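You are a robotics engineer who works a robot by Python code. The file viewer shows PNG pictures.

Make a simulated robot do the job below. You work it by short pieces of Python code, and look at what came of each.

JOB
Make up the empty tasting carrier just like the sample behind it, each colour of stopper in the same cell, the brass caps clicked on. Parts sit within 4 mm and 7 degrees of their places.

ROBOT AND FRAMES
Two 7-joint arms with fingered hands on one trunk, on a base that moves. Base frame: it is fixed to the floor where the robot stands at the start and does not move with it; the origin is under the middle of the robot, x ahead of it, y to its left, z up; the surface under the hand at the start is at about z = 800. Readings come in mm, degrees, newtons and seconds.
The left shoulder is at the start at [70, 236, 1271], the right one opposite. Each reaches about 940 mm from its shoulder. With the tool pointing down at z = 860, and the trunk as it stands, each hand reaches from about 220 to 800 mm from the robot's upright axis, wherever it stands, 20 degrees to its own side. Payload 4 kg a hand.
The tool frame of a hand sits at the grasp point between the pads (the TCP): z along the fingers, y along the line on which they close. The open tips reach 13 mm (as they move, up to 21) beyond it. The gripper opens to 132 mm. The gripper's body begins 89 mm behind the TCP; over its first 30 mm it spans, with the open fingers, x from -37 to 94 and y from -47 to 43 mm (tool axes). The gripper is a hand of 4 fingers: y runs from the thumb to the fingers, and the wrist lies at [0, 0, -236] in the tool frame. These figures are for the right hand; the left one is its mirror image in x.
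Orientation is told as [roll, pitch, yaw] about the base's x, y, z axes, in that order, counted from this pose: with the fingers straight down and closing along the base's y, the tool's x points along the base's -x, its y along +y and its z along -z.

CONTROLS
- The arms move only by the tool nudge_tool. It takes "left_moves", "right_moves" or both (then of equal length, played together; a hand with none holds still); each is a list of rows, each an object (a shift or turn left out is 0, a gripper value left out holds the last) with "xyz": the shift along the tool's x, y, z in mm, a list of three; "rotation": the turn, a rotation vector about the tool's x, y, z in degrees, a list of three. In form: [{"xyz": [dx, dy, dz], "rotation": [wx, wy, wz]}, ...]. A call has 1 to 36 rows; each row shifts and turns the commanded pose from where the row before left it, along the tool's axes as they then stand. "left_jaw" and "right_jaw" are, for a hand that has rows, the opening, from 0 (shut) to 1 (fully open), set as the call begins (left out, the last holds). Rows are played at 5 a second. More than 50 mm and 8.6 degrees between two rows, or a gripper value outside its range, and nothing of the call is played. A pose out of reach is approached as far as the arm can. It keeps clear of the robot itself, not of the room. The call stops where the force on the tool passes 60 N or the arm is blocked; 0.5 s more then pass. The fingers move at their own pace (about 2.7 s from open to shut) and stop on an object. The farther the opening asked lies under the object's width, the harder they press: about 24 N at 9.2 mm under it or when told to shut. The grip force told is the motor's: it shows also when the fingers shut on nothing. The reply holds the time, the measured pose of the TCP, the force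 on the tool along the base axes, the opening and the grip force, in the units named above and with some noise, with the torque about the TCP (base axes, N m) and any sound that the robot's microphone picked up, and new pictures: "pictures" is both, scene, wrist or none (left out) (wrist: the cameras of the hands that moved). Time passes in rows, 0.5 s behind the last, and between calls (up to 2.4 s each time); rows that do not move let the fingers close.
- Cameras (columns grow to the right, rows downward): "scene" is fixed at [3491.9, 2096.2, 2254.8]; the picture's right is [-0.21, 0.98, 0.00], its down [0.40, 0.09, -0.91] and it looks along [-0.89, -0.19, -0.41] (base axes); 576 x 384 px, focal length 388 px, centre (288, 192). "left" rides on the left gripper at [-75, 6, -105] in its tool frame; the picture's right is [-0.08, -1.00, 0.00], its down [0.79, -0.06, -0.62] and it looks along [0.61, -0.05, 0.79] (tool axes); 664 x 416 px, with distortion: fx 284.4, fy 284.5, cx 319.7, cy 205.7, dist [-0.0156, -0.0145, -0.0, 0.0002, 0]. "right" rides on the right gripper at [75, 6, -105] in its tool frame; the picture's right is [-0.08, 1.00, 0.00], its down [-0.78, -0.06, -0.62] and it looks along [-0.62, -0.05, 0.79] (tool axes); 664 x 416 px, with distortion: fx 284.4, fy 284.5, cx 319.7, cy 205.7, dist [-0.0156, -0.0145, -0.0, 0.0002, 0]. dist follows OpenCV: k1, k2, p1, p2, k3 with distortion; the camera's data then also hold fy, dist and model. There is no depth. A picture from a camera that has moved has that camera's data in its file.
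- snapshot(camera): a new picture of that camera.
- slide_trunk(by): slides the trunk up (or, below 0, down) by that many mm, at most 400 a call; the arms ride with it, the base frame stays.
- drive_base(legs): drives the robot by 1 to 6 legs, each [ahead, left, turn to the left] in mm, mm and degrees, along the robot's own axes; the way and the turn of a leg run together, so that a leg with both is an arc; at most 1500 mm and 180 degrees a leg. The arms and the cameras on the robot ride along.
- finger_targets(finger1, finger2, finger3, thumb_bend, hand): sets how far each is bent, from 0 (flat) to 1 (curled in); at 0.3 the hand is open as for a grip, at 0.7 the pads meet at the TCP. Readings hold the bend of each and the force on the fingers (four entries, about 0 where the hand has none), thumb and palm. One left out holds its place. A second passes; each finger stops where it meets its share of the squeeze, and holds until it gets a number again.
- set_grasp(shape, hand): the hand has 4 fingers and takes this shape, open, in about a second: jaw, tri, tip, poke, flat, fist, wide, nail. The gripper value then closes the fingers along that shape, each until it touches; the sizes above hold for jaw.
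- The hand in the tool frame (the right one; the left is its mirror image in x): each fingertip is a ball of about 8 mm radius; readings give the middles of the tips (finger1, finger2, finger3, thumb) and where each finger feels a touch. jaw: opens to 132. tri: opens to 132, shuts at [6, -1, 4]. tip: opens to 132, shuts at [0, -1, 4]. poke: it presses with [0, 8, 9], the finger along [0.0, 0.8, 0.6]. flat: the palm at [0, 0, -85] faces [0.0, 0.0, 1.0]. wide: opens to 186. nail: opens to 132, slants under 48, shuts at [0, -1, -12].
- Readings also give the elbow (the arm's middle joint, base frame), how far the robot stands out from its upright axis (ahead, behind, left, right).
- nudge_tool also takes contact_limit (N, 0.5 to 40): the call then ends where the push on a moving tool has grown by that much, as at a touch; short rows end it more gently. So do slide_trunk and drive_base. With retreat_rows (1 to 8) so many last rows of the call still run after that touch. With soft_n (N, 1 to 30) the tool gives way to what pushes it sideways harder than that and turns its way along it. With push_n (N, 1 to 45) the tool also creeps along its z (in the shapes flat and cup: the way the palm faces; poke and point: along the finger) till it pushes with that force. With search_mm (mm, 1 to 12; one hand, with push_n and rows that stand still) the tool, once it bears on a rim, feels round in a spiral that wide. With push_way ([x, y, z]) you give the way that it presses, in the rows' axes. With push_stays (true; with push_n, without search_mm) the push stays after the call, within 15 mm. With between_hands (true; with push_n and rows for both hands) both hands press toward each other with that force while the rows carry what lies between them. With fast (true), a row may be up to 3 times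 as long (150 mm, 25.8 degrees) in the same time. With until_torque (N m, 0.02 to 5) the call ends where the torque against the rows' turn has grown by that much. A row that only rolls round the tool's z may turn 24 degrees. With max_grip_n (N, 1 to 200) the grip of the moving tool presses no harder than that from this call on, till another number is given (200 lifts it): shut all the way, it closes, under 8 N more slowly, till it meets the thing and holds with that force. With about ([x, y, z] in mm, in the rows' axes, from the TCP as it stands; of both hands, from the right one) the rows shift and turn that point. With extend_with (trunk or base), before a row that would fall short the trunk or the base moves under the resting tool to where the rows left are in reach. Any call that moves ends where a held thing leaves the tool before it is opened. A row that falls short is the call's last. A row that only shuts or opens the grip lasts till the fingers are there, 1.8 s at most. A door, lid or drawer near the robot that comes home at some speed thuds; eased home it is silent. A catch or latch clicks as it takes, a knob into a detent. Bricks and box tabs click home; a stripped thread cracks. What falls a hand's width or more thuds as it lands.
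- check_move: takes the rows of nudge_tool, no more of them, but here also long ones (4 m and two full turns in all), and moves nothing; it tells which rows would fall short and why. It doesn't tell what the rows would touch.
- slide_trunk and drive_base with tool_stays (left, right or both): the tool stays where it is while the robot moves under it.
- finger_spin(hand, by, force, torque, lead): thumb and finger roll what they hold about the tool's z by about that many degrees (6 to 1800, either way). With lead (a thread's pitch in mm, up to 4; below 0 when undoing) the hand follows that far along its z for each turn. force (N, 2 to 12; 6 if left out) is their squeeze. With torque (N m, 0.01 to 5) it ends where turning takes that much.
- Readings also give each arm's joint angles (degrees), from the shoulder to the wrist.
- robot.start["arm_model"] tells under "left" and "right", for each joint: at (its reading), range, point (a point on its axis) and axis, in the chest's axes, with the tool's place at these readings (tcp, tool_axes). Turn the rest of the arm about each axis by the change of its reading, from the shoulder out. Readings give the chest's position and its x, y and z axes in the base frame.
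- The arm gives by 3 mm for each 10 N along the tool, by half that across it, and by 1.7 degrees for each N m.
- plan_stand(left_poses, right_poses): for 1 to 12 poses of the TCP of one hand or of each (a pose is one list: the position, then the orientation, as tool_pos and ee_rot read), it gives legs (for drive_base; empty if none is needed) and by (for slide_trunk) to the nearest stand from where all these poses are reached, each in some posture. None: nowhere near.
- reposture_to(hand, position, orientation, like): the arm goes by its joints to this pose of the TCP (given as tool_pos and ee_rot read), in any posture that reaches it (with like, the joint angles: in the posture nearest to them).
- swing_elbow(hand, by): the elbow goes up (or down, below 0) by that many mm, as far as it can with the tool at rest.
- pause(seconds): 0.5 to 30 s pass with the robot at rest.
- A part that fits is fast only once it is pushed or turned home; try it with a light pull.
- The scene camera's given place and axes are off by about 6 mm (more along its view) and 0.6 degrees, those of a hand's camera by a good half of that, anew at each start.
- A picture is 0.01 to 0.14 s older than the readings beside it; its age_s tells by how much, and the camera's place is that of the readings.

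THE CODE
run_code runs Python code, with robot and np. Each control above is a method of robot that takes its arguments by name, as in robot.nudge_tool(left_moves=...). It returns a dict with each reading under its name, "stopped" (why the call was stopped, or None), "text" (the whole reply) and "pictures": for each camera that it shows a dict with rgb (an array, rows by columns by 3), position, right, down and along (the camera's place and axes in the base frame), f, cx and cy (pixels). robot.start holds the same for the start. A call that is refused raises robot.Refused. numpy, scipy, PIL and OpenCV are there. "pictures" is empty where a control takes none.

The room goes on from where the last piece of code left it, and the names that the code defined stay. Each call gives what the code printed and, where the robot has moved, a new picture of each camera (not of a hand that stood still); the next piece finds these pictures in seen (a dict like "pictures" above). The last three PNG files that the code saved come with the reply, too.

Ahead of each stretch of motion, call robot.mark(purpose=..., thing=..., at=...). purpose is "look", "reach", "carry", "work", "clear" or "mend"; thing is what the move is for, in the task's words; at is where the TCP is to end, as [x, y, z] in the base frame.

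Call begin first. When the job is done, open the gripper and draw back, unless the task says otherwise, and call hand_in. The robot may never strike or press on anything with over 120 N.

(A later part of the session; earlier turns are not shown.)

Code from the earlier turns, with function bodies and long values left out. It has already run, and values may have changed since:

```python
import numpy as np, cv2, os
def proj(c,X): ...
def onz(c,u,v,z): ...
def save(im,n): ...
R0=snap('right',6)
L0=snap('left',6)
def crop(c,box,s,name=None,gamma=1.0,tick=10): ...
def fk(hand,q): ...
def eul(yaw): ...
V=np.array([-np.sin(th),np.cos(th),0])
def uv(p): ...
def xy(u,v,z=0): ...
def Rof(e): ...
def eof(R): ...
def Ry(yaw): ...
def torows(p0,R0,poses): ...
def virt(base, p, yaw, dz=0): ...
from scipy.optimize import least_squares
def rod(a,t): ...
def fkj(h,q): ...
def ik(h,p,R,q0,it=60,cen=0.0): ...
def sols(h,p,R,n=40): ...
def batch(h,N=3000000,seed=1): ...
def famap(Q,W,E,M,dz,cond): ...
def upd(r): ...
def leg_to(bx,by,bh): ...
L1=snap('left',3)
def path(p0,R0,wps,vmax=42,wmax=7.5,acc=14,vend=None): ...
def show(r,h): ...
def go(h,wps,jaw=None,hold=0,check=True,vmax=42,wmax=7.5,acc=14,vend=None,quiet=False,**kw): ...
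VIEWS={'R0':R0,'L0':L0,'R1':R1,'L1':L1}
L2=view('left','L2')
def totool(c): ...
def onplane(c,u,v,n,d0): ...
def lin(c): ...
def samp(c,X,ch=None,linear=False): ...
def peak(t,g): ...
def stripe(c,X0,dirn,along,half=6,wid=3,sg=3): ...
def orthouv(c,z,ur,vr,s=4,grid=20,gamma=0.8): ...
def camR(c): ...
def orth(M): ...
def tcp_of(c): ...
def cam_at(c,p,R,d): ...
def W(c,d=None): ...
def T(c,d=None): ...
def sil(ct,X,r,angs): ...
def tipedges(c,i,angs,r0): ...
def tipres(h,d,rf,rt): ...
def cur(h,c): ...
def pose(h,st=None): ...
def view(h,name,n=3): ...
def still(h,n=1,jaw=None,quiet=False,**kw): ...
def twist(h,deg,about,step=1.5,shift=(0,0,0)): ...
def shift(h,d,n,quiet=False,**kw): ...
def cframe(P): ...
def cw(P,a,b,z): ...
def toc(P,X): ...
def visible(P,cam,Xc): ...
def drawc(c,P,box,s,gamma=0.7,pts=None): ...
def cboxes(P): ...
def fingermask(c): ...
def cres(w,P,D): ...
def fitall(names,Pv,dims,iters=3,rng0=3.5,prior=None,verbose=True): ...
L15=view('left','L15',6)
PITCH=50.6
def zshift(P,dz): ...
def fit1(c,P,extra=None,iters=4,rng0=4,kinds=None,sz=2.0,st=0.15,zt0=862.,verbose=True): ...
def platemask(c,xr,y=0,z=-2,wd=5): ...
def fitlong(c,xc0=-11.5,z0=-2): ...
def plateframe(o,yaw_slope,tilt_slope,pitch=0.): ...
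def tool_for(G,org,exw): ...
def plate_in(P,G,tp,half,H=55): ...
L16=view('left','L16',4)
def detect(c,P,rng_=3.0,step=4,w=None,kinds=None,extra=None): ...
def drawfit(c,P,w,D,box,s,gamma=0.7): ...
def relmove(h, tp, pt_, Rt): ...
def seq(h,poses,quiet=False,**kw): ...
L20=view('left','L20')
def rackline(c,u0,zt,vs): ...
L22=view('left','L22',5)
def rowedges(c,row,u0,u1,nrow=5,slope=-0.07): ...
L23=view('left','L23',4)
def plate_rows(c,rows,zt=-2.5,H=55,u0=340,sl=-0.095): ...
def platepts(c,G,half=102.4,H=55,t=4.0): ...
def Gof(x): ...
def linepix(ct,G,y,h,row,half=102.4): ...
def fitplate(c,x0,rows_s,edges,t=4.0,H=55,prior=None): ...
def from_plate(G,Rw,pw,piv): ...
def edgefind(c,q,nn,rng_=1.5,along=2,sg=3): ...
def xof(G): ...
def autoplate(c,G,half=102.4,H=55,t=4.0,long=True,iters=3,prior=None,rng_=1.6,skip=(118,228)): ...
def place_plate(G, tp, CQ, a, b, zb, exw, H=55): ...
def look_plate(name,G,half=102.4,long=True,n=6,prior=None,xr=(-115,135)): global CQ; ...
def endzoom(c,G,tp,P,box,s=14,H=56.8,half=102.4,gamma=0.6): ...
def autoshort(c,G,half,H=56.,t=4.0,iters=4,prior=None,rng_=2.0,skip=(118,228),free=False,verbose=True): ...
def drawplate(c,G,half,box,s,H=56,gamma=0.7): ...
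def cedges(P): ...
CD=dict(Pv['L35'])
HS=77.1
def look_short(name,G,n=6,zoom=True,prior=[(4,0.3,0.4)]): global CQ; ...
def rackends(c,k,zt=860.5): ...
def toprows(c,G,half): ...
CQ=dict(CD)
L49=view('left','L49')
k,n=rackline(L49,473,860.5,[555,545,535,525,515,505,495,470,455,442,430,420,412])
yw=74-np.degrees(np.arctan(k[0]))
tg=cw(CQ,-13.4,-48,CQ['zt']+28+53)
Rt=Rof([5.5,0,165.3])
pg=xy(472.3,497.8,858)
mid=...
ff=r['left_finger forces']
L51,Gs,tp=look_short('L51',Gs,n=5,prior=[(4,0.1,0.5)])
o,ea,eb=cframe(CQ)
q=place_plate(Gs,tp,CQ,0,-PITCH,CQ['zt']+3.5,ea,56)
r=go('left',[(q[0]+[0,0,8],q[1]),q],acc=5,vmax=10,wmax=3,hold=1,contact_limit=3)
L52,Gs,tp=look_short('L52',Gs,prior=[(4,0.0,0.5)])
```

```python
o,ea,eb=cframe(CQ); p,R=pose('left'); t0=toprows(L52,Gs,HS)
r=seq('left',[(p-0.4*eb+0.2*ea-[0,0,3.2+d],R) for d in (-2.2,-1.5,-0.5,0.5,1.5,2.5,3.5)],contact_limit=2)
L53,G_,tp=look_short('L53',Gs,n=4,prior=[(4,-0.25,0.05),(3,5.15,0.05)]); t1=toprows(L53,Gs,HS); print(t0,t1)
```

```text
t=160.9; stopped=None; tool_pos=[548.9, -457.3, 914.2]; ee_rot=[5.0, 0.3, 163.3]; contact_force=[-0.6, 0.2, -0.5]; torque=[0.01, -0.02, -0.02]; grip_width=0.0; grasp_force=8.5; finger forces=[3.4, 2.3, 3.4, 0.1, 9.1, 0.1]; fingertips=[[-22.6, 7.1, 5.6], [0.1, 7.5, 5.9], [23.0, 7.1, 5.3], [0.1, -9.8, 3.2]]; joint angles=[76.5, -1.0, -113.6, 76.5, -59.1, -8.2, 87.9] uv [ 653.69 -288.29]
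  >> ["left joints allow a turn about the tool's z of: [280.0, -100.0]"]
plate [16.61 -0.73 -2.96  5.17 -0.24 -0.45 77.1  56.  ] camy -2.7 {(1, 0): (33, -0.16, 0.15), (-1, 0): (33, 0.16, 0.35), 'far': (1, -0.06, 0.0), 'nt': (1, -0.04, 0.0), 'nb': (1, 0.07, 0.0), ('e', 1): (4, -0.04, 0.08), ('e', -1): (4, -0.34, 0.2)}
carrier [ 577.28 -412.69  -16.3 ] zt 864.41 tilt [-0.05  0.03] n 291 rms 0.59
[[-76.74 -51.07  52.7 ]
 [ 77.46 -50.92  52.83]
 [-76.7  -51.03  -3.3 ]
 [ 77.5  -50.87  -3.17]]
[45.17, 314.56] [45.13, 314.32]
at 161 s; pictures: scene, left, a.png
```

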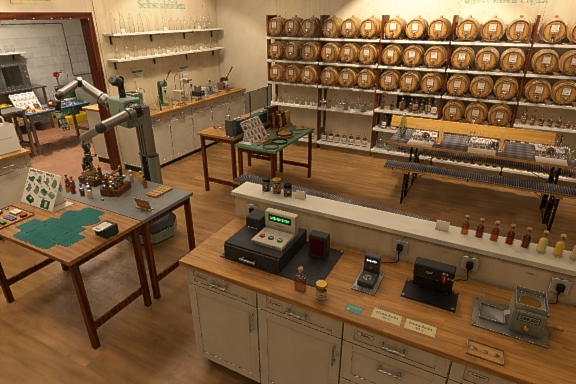

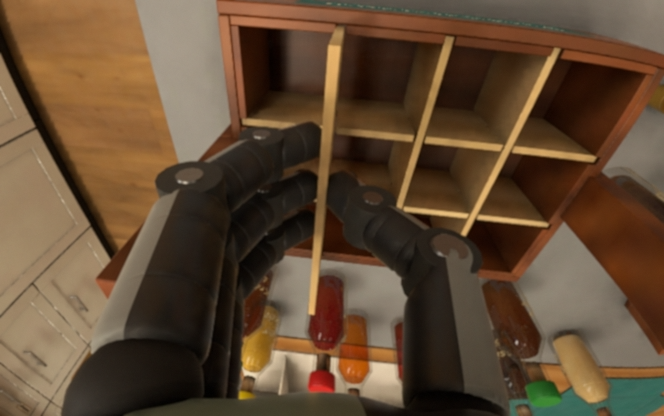

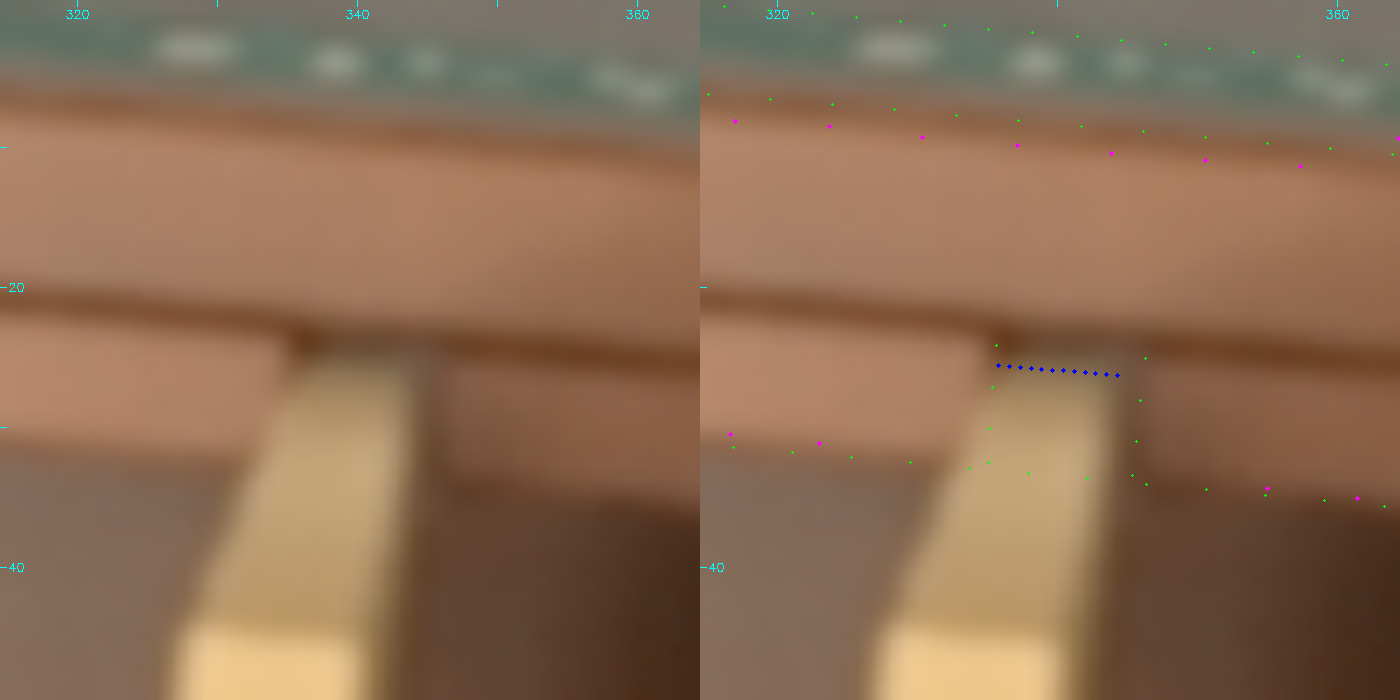

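```python
p,R=pose('left')
r=seq('left',[(p+0.3*eb-0.3*ea-[0,0,d-3.2],R) for d in (4.5,7,10,14,19,23,26,28,30,32,35,38,40.5,42.5,44,45.5)],contact_limit=2.4)
L54=view('left','L54',2); print(r.get('left_touch'),p[2]+3.2-pose('left')[0][2],toprows(L54,Gs,HS))
dep=p[2]+3.2-pose('left')[0][2]
if dep>37:
    robot.mark(purpose='clear',thing='third short divider',at=[float(x) for x in pose('left')[0]+[0,0,40]])
    r=still('left',1,jaw=0.09)
    L55=view('left','L55',3)
    crop(L55,(60,0,660,400),2.5,'a.png',0.7,20)
```

```text
t=164.4; stopped=None; tool_pos=[548.6, -456.1, 871.4]; ee_rot=[5.0, 0.3, 163.3]; contact_force=[0.1, -1.6, 0.2]; torque=[-0.02, 0.01, -0.03]; grip_width=0.0; grasp_force=9.2; finger forces=[3.4, 2.4, 3.8, 0.0, 10.3, 0.0]; fingertips=[[-22.6, 7.1, 5.6], [0.1, 7.5, 5.9], [23.0, 7.1, 5.3], [0.1, -9.8, 3.2]]; joint angles=[71.9, -2.7, -115.9, 70.0, -55.4, -8.8, 83.9] uv [ 653.07 -287.22]
  >> ["left joints allow a turn about the tool's z of: [280.0, -150.0]"]
[[-23.3, 0.7, 4.7], [-0.1, 0.9, 4.7], [23.7, 1.4, 4.4], [-1.5, -4.6, 4.1]] 46.46905758863306 [44.74, 314.58]
t=165.8; stopped=None; tool_pos=[548.7, -456.0, 871.5]; ee_rot=[5.0, 0.3, 163.3]; contact_force=[0.1, -1.6, 0.9]; torque=[0.0, -0.03, -0.01]; grip_width=16.1; grasp_force=0.0; finger forces=[0.0, 0.1, 0.0, 0.1, 0.9, 0.0]; fingertips=[[-22.9, 14.0, 4.7], [0.0, 13.9, 5.6], [22.6, 14.7, 5.2], [0.1, -19.7, 3.1]]; joint angles=[71.9, -2.7, -115.9, 70.0, -55.4, -8.8, 83.9] uv [ 653.13 -287.09]
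  >> ["left joints allow a turn about the tool's z of: [280.0, -150.0]"]
at 166 s; pictures: scene, left, a.png
```

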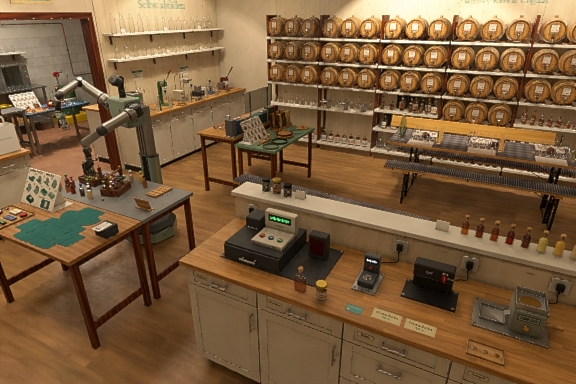

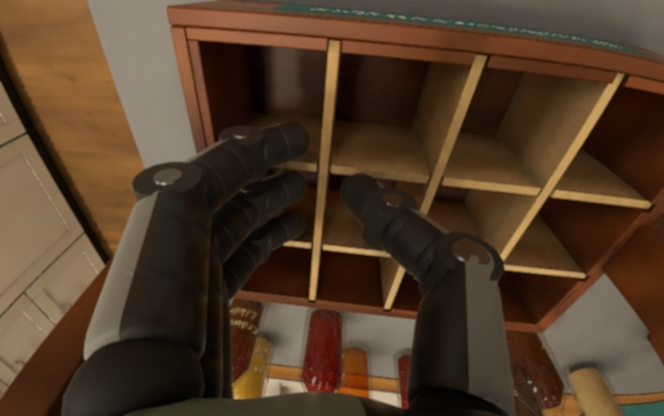

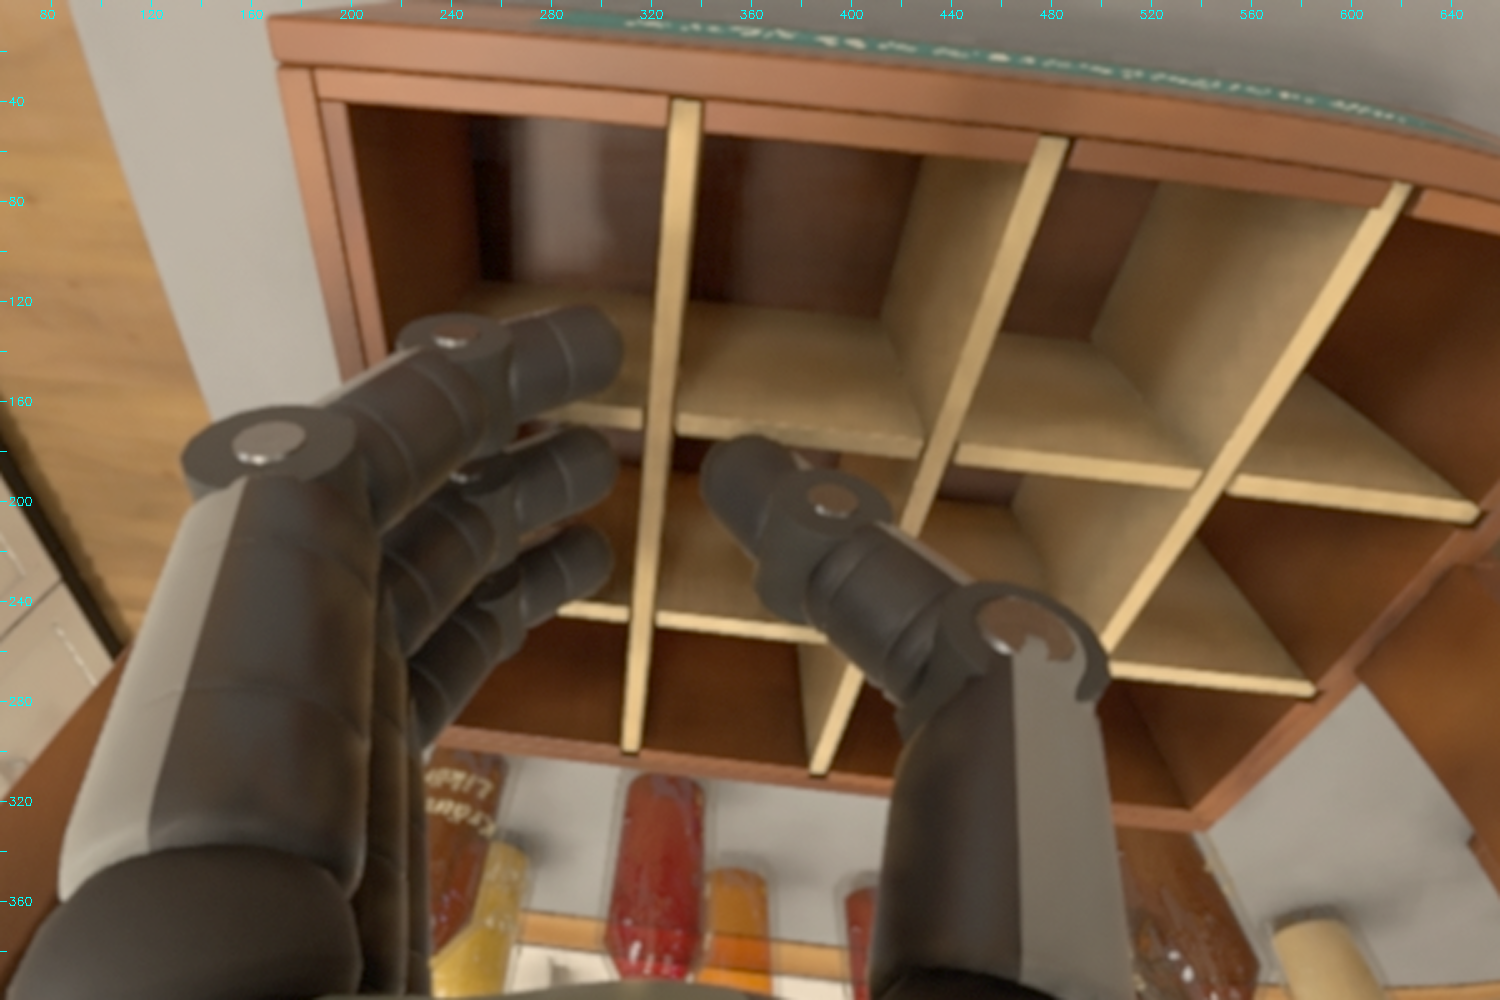

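```python
CQ=dict(CD);CQ.update(x=578.2,y=-412.6,yaw=-16.42)
# sample: a forward = away from the label side
X1=onz(W(L2),285,211,863);X2=onz(W(L2),457,175,863);print(X1,X2,np.linalg.norm(X1-X2))
d=(X2-X1)/np.linalg.norm(X2-X1); nrm=np.array([-d[1],d[0],0]); cen=(X1+X2)/2-83.7*nrm
SP=dict(CD);SP.update(x=cen[0],y=cen[1],yaw=np.degrees(np.arctan2(nrm[1],nrm[0])));print(SP['x'],SP['y'],SP['yaw'])
SP,w,D,_=fit1(L2,SP,kinds=['top','bot','ver'],zt0=863,sz=0.5)
def cells(c,P,z,box,s):
    im=crop(c,box,s,None,0.7);w=W(c)
    for i,a in enumerate((-1,0,1)):
        for j,b in enumerate((1.5,.5,-.5,-1.5)):
            q=((proj(w,cw(P,a*PITCH,b*PITCH,z))-box[:2]+.5)*s).astype(int)
            if -50<q[0]<3000 and -50<q[1]<3000:
                cv2.circle(im,tuple(q.tolist()),3,(0,255,255),-1);cv2.putText(im,'FMB'[i]+str(j+1),(int(q[0])+5,int(q[1])),0,0.6,(0,255,255),2)
    return im
save(np.hstack([cells(L2,SP,913,(270,190,470,360),4),cells(L1,SP,913,(0,80,170,250),4)]),'a.png')
save(np.hstack([cells(R0,SP,913,(530,150,664,320),5),cells(L0,SP,913,(490,0,664,170),5)]),'b.png')
save(np.hstack([cells(L20,SP,913,(330,300,560,416),4),cells(L49,SP,913,(400,300,560,416),4)]),'c.png')
```

```text
[617.92  -0.61 863.  ] [832.37  10.39 863.  ] 214.73113327638998
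729.4359520534423 -78.70044073766832 92.93585717801764
carrier [728.65 -78.65  93.1 ] zt 862.82 tilt [-0.02 -0.02] n 167 rms 0.37
at 166 s; pictures: a.png, b.png, c.png
```

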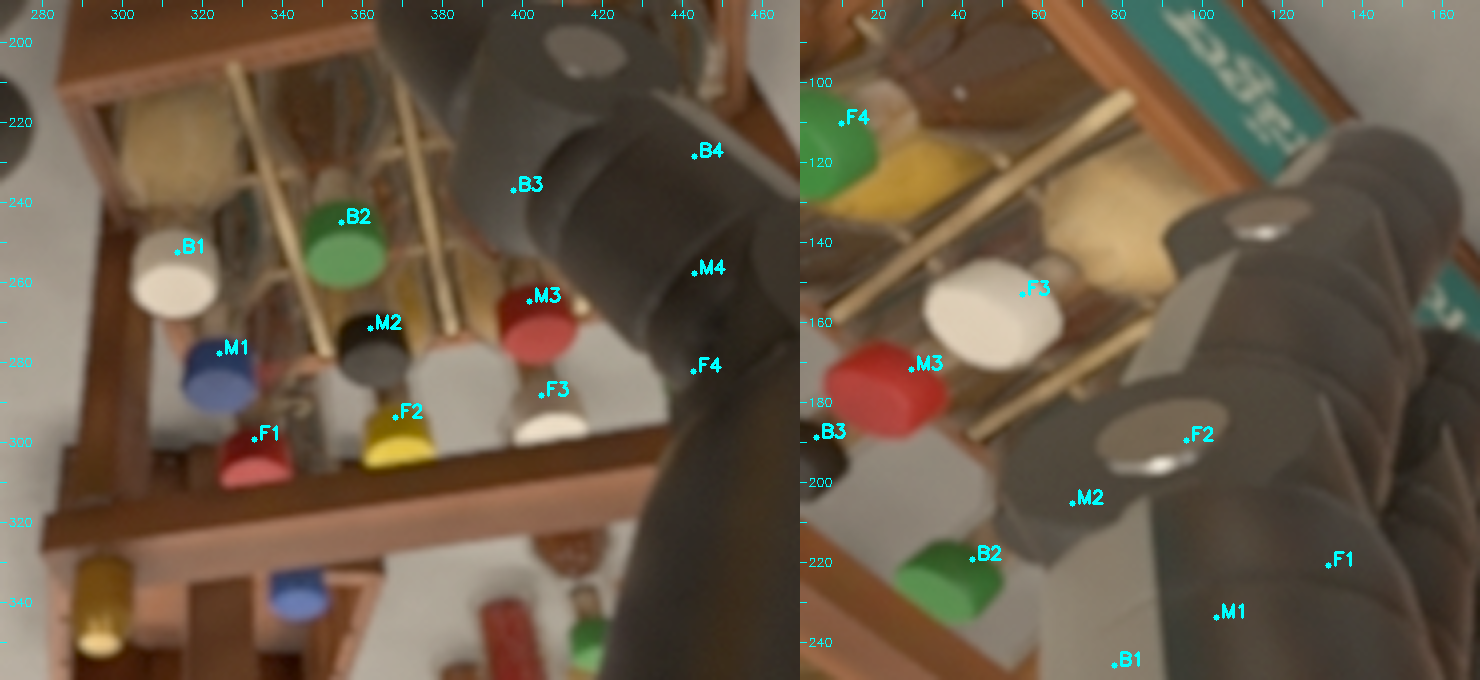

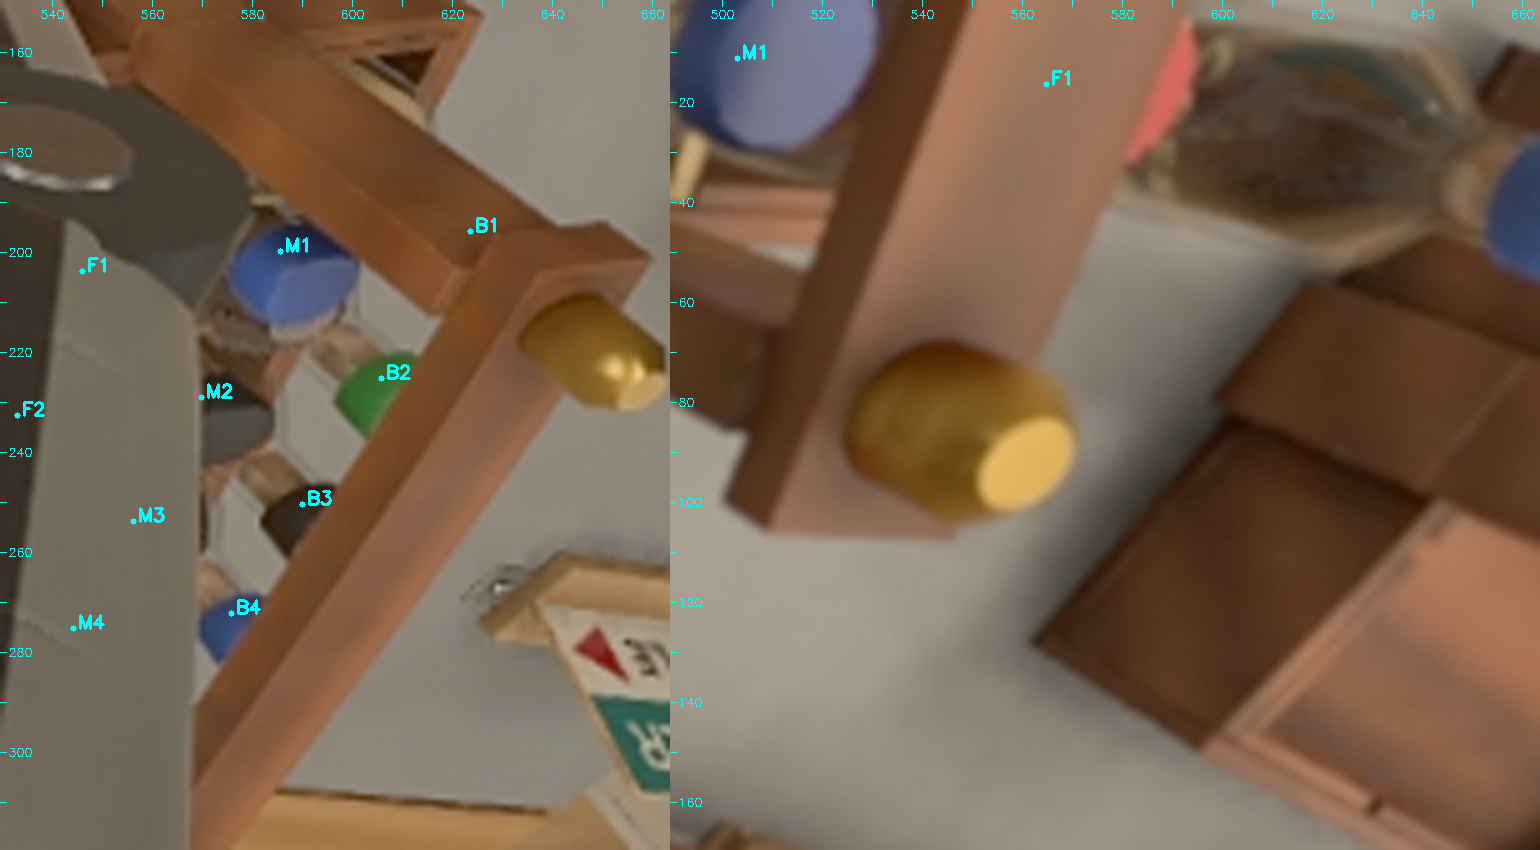

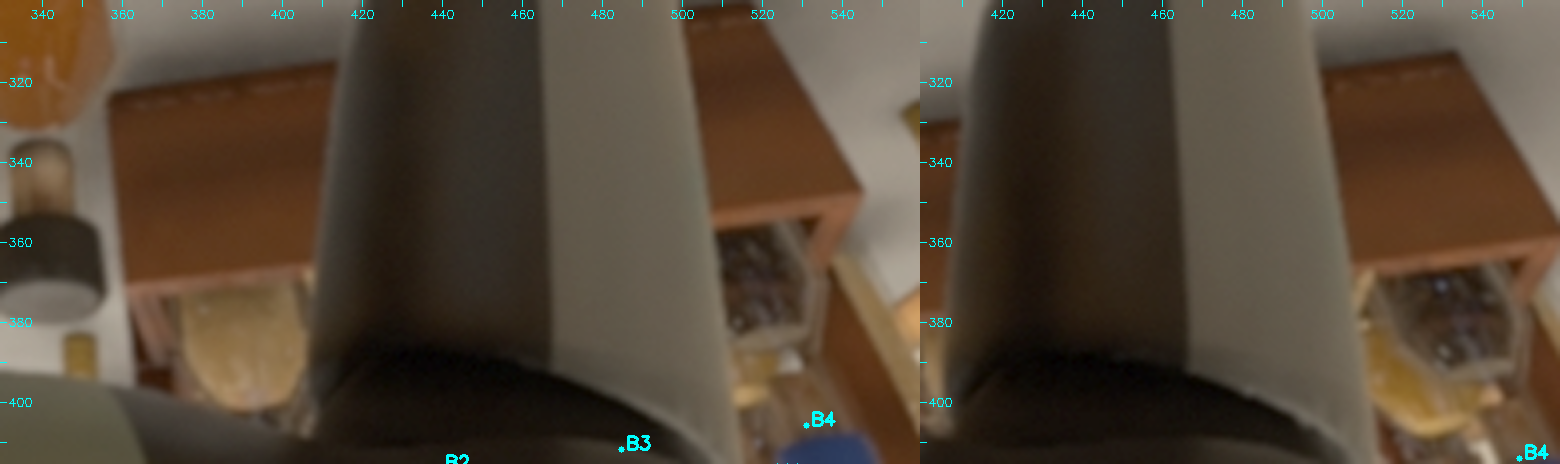

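```python
ANG=np.linspace(0,2*np.pi,48,endpoint=False)
def cylsil(w,x,y,zt,r,h,axis=None):
    ring=np.c_[np.cos(ANG),np.sin(ANG),0*ANG]
    Xn=np.r_[np.c_[ring[:,:2],np.zeros(48)],np.c_[ring[:,:2],np.ones(48)]]
    q=proj(w,cylX(Xn,x,y,zt,r,h)); idx=cv2.convexHull(q.astype(np.float32),returnPoints=False).ravel()
    cen=q.mean(0);out=[]
    for i0,i1 in zip(idx,np.roll(idx,-1)):
        d=q[i1]-q[i0];L=np.linalg.norm(d)
        if L<1e-3: continue
        nn=np.array([d[1],-d[0]])/L
        if nn@(q[i0]-cen)<0: nn=-nn
        n=max(1,int(L/2))
        for k in range(n):
            f=(k+.5)/n; out.append((Xn[i0]*(1-f)+Xn[i1]*f,nn))
    return out
def cylX(Xn,x,y,zt,r,h): return np.c_[x+r*Xn[:,0],y+r*Xn[:,1],zt-h*Xn[:,2]]
def fitcyl(cs,x0,free=(0,1),iters=4,rng0=5,mask=True,ws=None):
    x=np.array(x0,float);free=list(free); ws=ws or [W(c) for c in cs]
    for it in range(iters):
        Ms=[]
        for c,w in zip(cs,ws):
            if mask and 'fm0' not in c: c['fm0']=fingermask(c)
            M=[]
            for Xn,nn in cylsil(w,*x):
                q=proj(w,cylX(Xn[None],*x))[0]
                if not(4<q[0]<659 and 4<q[1]<411) or (mask and c['fm0'][int(q[1]),int(q[0])]): continue
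                k,st=edgefind(c,q,nn,rng0 if it<2 else 2.0,1)
                if k is not None and st>6: M.append((Xn,q+k*nn,nn))
            Ms.append(M)
        def res(v):
            xx=x.copy();xx[free]=v
            return np.concatenate([((proj(w,cylX(np.array([m[0] for m in M]),*xx))-np.array([m[1] for m in M]))*np.array([m[2] for m in M])).sum(1)/0.4 for w,M in zip(ws,Ms) if M])
        f=least_squares(res,x[free],loss='soft_l1');x[free]=f.x
    return x,[len(M) for M in Ms],round(float(np.median(abs(f.fun))*0.4),2)
def drawcyl(c,x,s=8,half=30,w=None):
    w=w or W(c);q=proj(w,np.array([x[0],x[1],x[2]-x[4]/2])).astype(int);box=(int(np.clip(q[0]-half,0,664-2*half)),int(np.clip(q[1]-half,0,416-2*half)));box=box+(box[0]+2*half,box[1]+2*half)
    im=crop(c,box,s,None,0.7)
    for Xn,nn in cylsil(w,*x):
        e=proj(w,cylX(Xn[None],*x))[0];cv2.circle(im,tuple(((e-box[:2]+.5)*s).astype(int).tolist()),1,(0,255,255),-1)
    return im
ims=[]
for n,cs,px in [('r1',[L15,L22,L16,L51],(505,138)),('g1',[L15,L22,L16,L23],(463.5,212))]:
    X=onz(W(cs[0]),*px,914)
    x,cnt,e=fitcyl(cs,[X[0],X[1],914,12.5,12],free=range(5),iters=5);print(n,x,cnt,e); ims.append(np.hstack([drawcyl(c,x,5,40) for c in cs]))
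save(np.vstack(ims),'a.png')
crop(L20,(240,240,380,400),6,'b.png',0.7)
crop(L51,(230,230,664,416),3.5,'c.png',0.7)
```

```text
r1 [ 751.76 -501.33  920.16   11.63   11.82] [56, 56, 54, 60] 0.44
g1 [ 726.44 -589.65  911.42   11.87   12.44] [56, 56, 17, 33] 0.38
at 166 s; pictures: a.png, b.png, c.png
```

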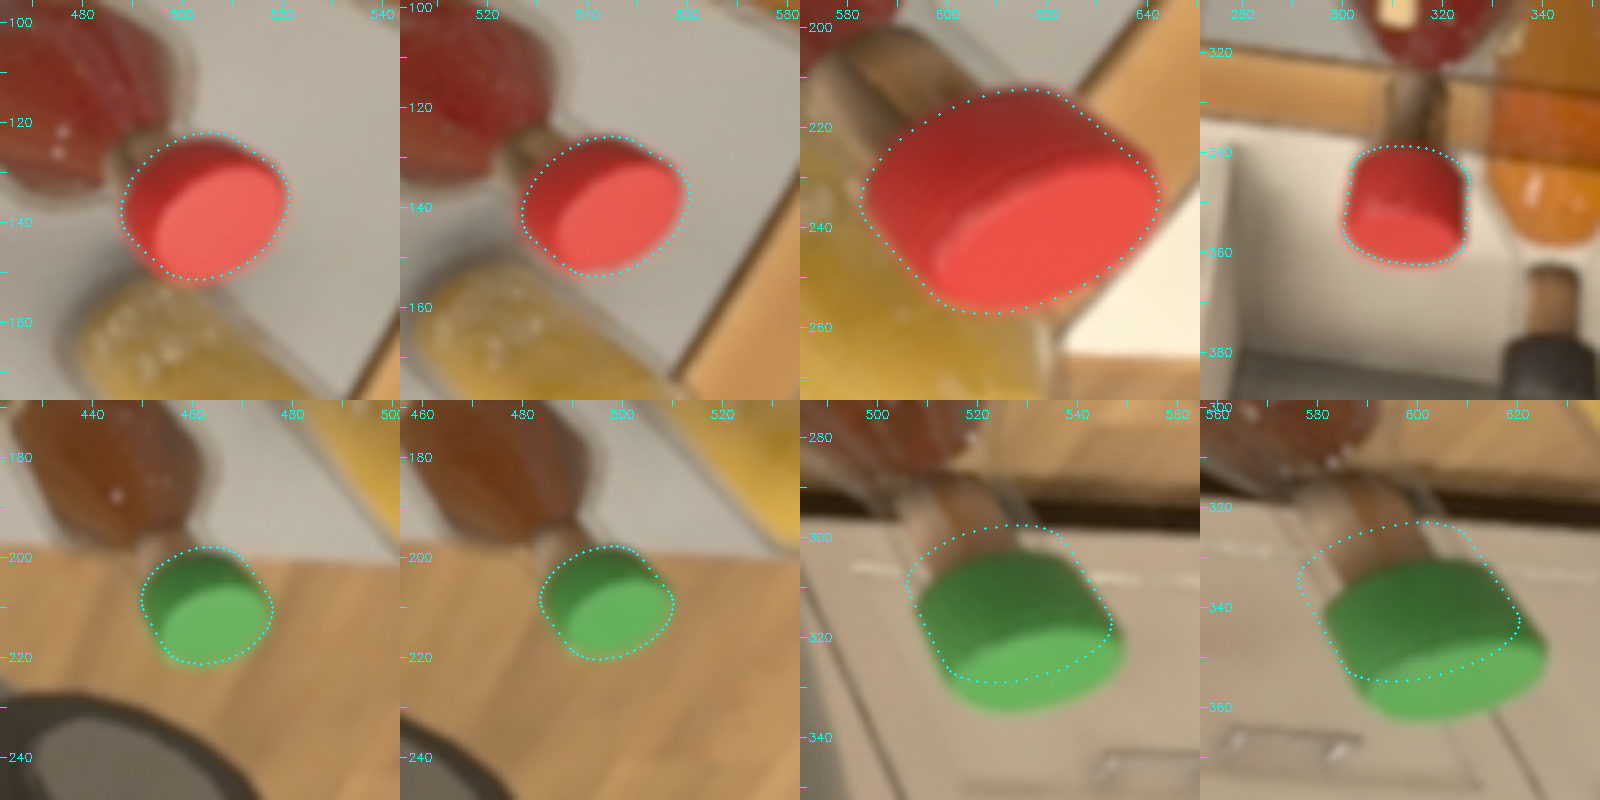

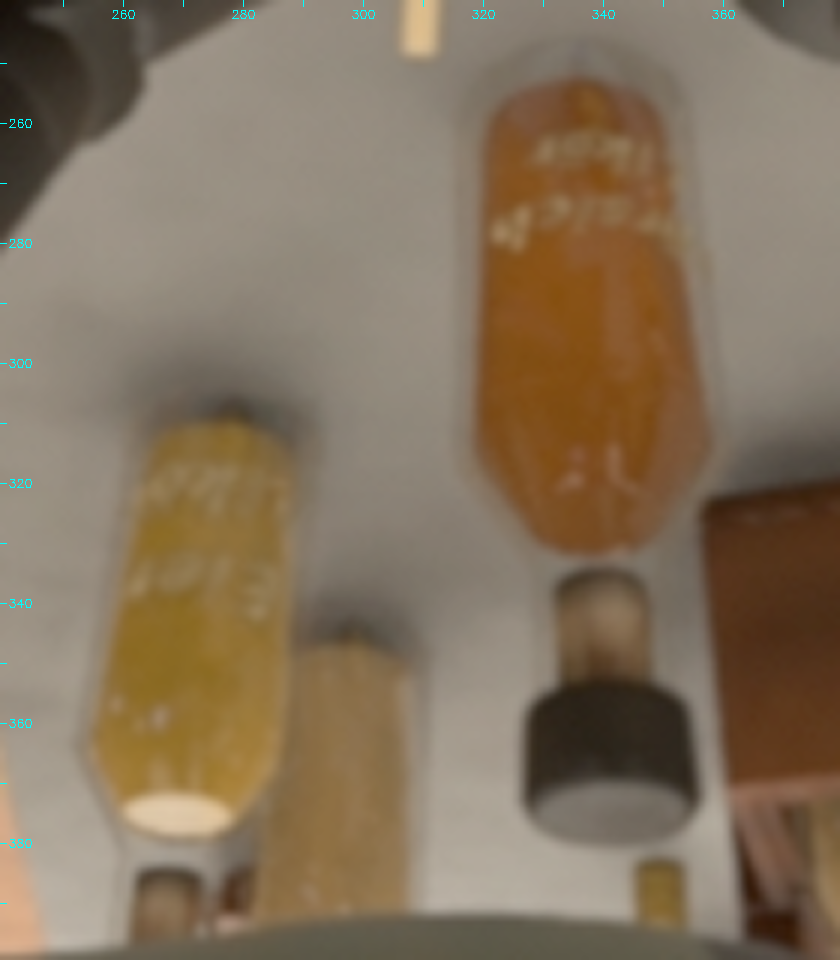

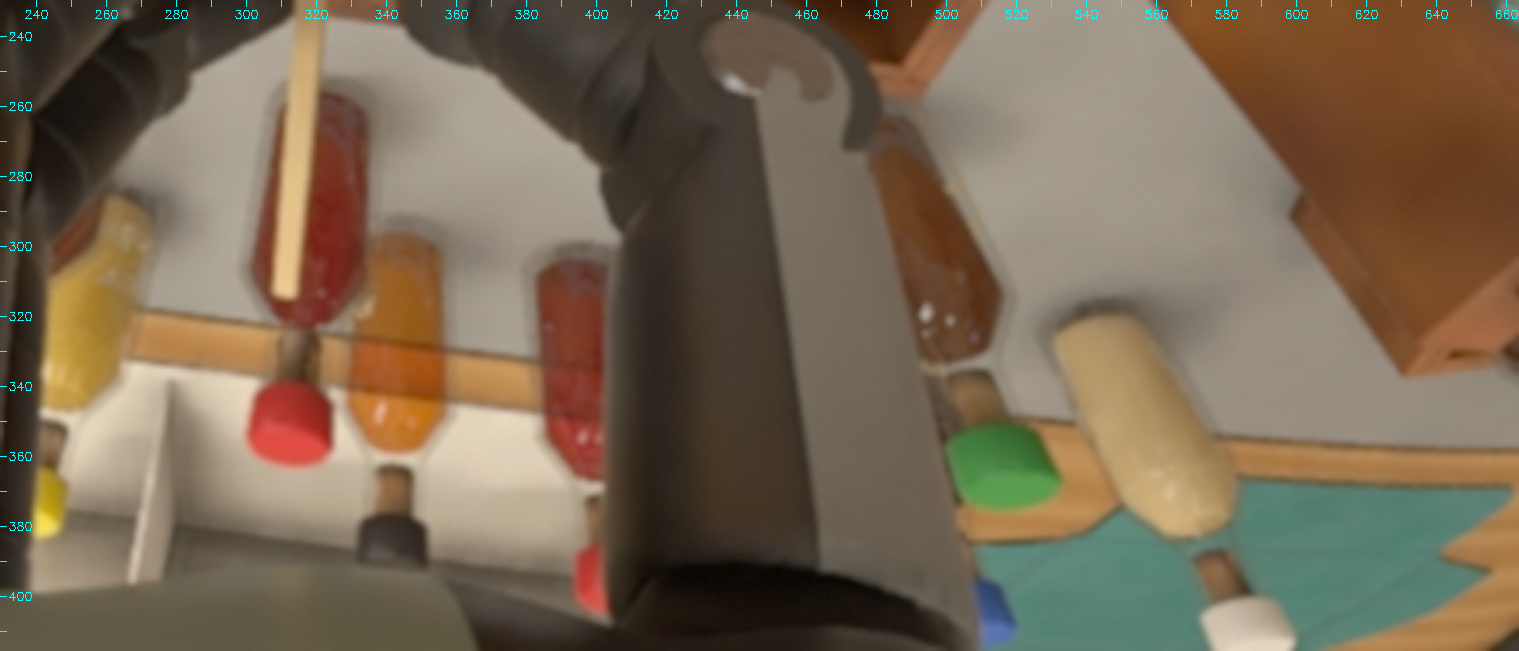

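```python
import inspect, time
print(list(VIEWS.keys()))
for k,c in VIEWS.items():
    if 'hand' in c:
        p,R=tcp_of(c); print(k,np.round(p),np.round(eof(R)),end=' | ')
sc=robot.snapshot(camera='scene')
print(type(sc), sc.keys() if hasattr(sc,'keys') else None)
c=sc['pictures']['scene'] if 'pictures' in sc else sc
save(cv2.resize(c['rgb'],None,fx=2,fy=2,interpolation=cv2.INTER_CUBIC),'scene.png')
save(cv2.resize(VIEWS['L2']['rgb'].astype(np.uint8),None,fx=2,fy=2,interpolation=cv2.INTER_CUBIC),'l2.png')
save(cv2.resize(VIEWS['L3']['rgb'].astype(np.uint8),None,fx=2,fy=2,interpolation=cv2.INTER_CUBIC),'l3.png')
```

```text
['R0', 'L0', 'R1', 'L1', 'L2', 'L3', 'L4', 'L5', 'L6', 'L7', 'L8', 'L9', 'L10', 'L11', 'L12', 'L13', 'L14', 'L15', 'L16', 'L17', 'L18', 'L19', 'L20', 'L21', 'L22', 'L23', 'L24', 'L25', 'L26', 'L27', 'L28', 'L28b', 'L29', 'L30', 'L31', 'L32', 'R3', 'L33', 'L34', 'L35', 'L36', 'L37', 'L38', 'L39', 'L40', 'L41', 'L42', 'L43', 'L44', 'L45', 'L46', 'L47', 'L48', 'L49', 'L50', 'L51', 'L52', 'L53', 'L54', 'L55']
R0 [ 489. -412. 1091.] [0. 0. 0.] | L0 [ 580.   50. 1063.] [ 0. -0.  0.] | R1 [ 415. -769. 1089.] [  0.   0. -27.] | L1 [ 705. -398. 1062.] [  0.   0. -27.] | L2 [ 695.  145. 1045.] [ 0.  0. 74.] | L3 [709. 299. 913.] [-0. -0. 74.] | L4 [709. 299. 856.] [ 0. -0. 75.] | L5 [704. 300. 857.] [ 0. -0. 75.] | L6 [704. 301. 857.] [ 0. -0. 75.] | L7 [703. 302. 857.] [ 0.  0. 68.] | L8 [705. 299. 857.] [ 1.  0. 81.] | L9 [703. 301. 860.] [ 1. -0. 75.] | L10 [704. 300. 860.] [ 1. -0. 75.] | L11 [708. 299. 859.] [ 1.  0. 75.] | L12 [724. 296. 861.] [ 0.  0. 74.] | L13 [704. 288. 857.] [ 0.  0. 75.] | L14 [705. 288. 857.] [ 0.  0. 75.] | L15 [ 595. -435. 1049.] [ 0. -0. 74.] | L16 [ 600. -432.  928.] [ 2. -0. 72.] | L17 [ 598. -432.  921.] [ 3.  0. 72.] | L18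 [ 599. -432.  907.] [ 3. -0. 73.] | L19 [ 599. -432.  859.] [ 3.  0. 73.] | L20 [627. 309. 911.] [-0.  0. 74.] | L21 [624. 311. 857.] [-0. -0. 74.] | L22 [ 553. -418. 1057.] [ 0.  0. 73.] | L23 [ 550. -419.  924.] [ 6. -0. 74.] | L24 [ 550. -418.  893.] [ 6. -0. 74.] | L25 [ 550. -417.  923.] [  7. -18.  73.] | L26 [ 548. -420.  918.] [  8. -18.  73.] | L27 [ 549. -421.  916.] [  8. -18.  73.] | L28 [ 547. -420.  919.] [  8. -19.  73.] | L28b [ 547. -420.  919.] [  8. -19.  73.] | L29 [ 547. -421.  916.] [  8. -19.  73.] | L30 [ 549. -419.  915.] [  8. -19.  72.] | L31 [ 548. -419.  909.] [  8. -19.  72.] | L32 [ 548. -420.  858.] [  8. -19.  72.] | R3 [ 416. -767. 1205.] [  0.   0. -27.] | L33 [758. 297. 914.] [-0. -0. 74.] | L34 [752. 303. 858.] [ 0. -0. 74.] | L35 [ 590. -419.  940.] [ -0.  -0. -16.] | L36 [ 592. -414.  918.] [  5.  -1. -15.] | L37 [ 590. -414.  919.] [  5.   0. -14.] | L38 [ 590. -414.  915.] [  5.  -0. -15.] | L39 [ 590. -415.  910.] [  5.  -0. -15.] | L40 [ 589. -415.  881.] [  5.  -0. -16.] | L41 [ 592. -415.  859.] [  5.  -0. -16.] | L42 [668. 327. 909.] [ 0.  0. 75.] | L43 [668. 325. 859.] [-0. -0. 74.] | L44 [ 605. -370.  944.] [  5.   0. -15.] | L45 [ 606. -364.  921.] [  6.  -0. -15.] | L46 [ 605. -367.  915.] [  6.   0. -14.] | L47 [ 605. -367.  910.] [  6.   0. -14.] | L48 [ 605. -367.  860.] [  6.  -0. -14.] | L49 [593. 347. 912.] [ 0.  0. 75.] | L50 [590. 350. 857.] [ 0.  0. 75.] | L51 [ 552. -455.  941.] [  5.  -0. 165.] | L52 [ 548. -456.  919.] [  5.   0. 163.] | L53 [ 547. -458.  914.] [  5.   0. 163.] | L54 [ 549. -457.  871.] [  5.   0. 163.] | L55 [ 549. -457.  871.] [  5.   0. 163.] | <class 'dict'> dict_keys(['stopped', 'text', 'taken', 'pictures'])
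at 166 s; pictures: scene.png, l2.png, l3.png
```

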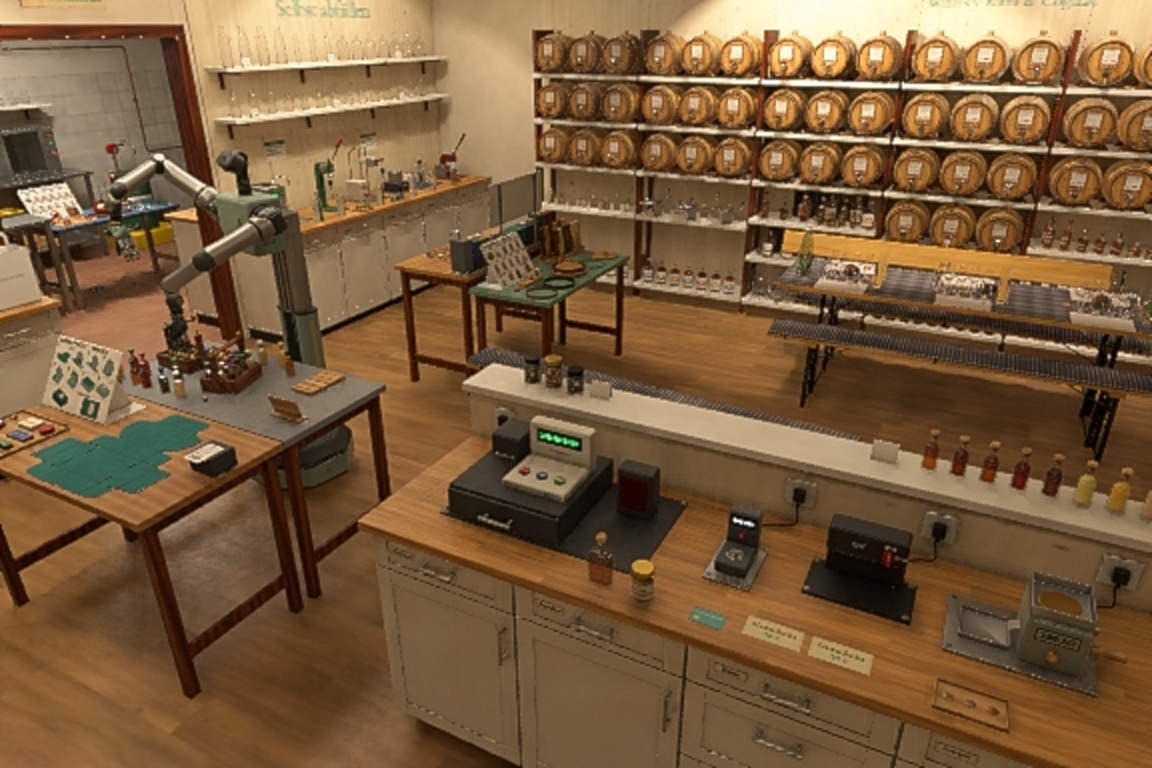

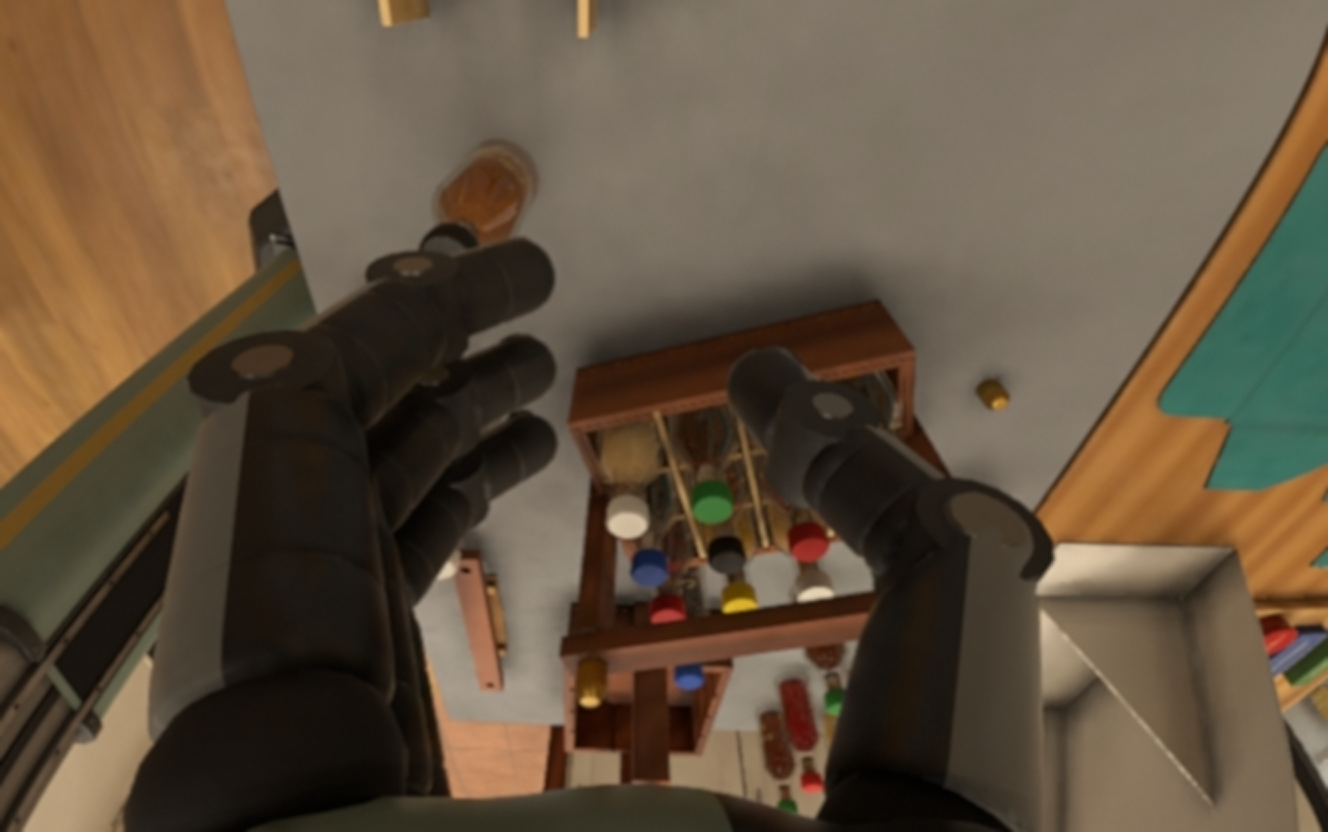

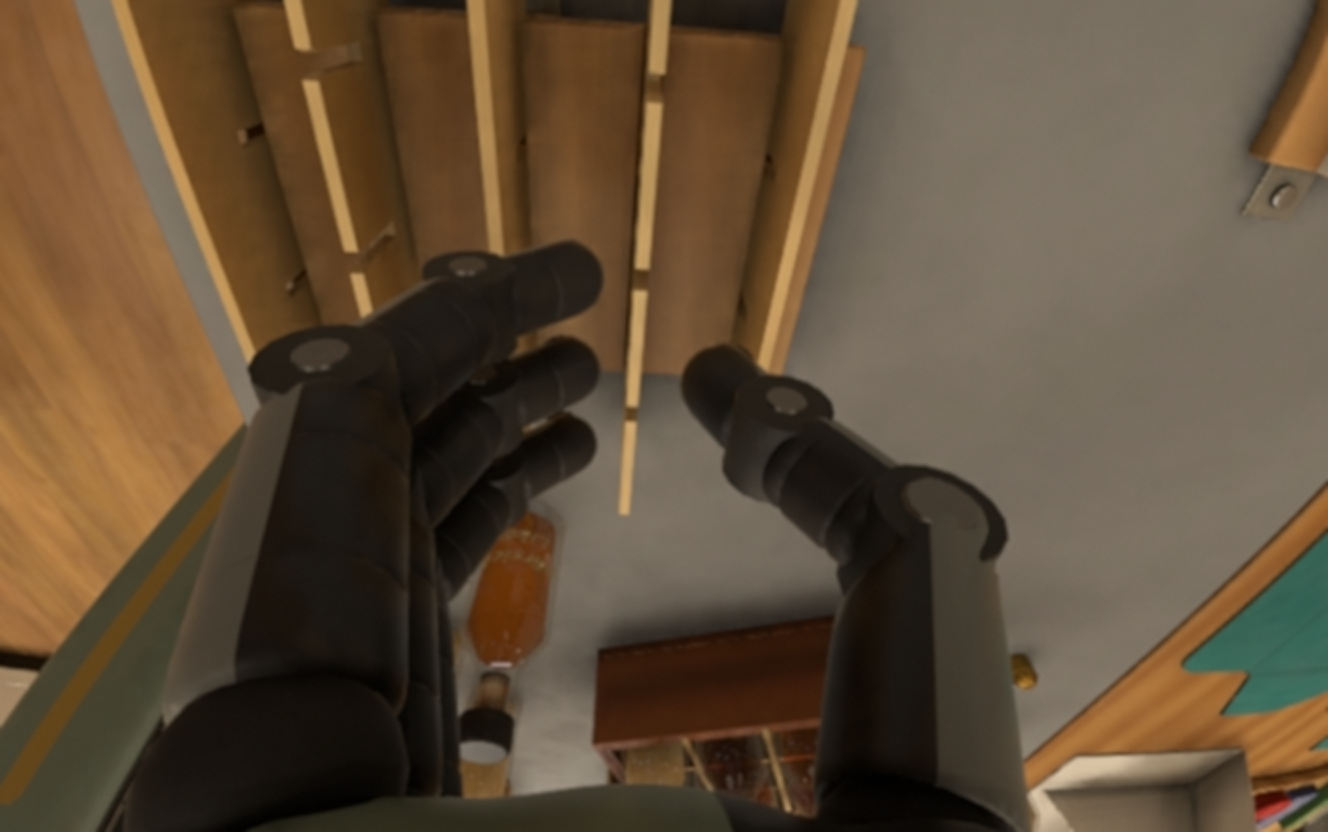

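```python
def big(n,s=2,g=0.8):
    c=VIEWS[n] if isinstance(n,str) else n
    return cv2.resize((255*(c['rgb']/255.)**g).astype(np.uint8),None,fx=s,fy=s,interpolation=cv2.INTER_CUBIC)
save(big('L0'),'a.png');save(big('L1'),'b.png');save(big('R0'),'c.png')
```

```text
at 166 s; pictures: a.png, b.png, c.png
```

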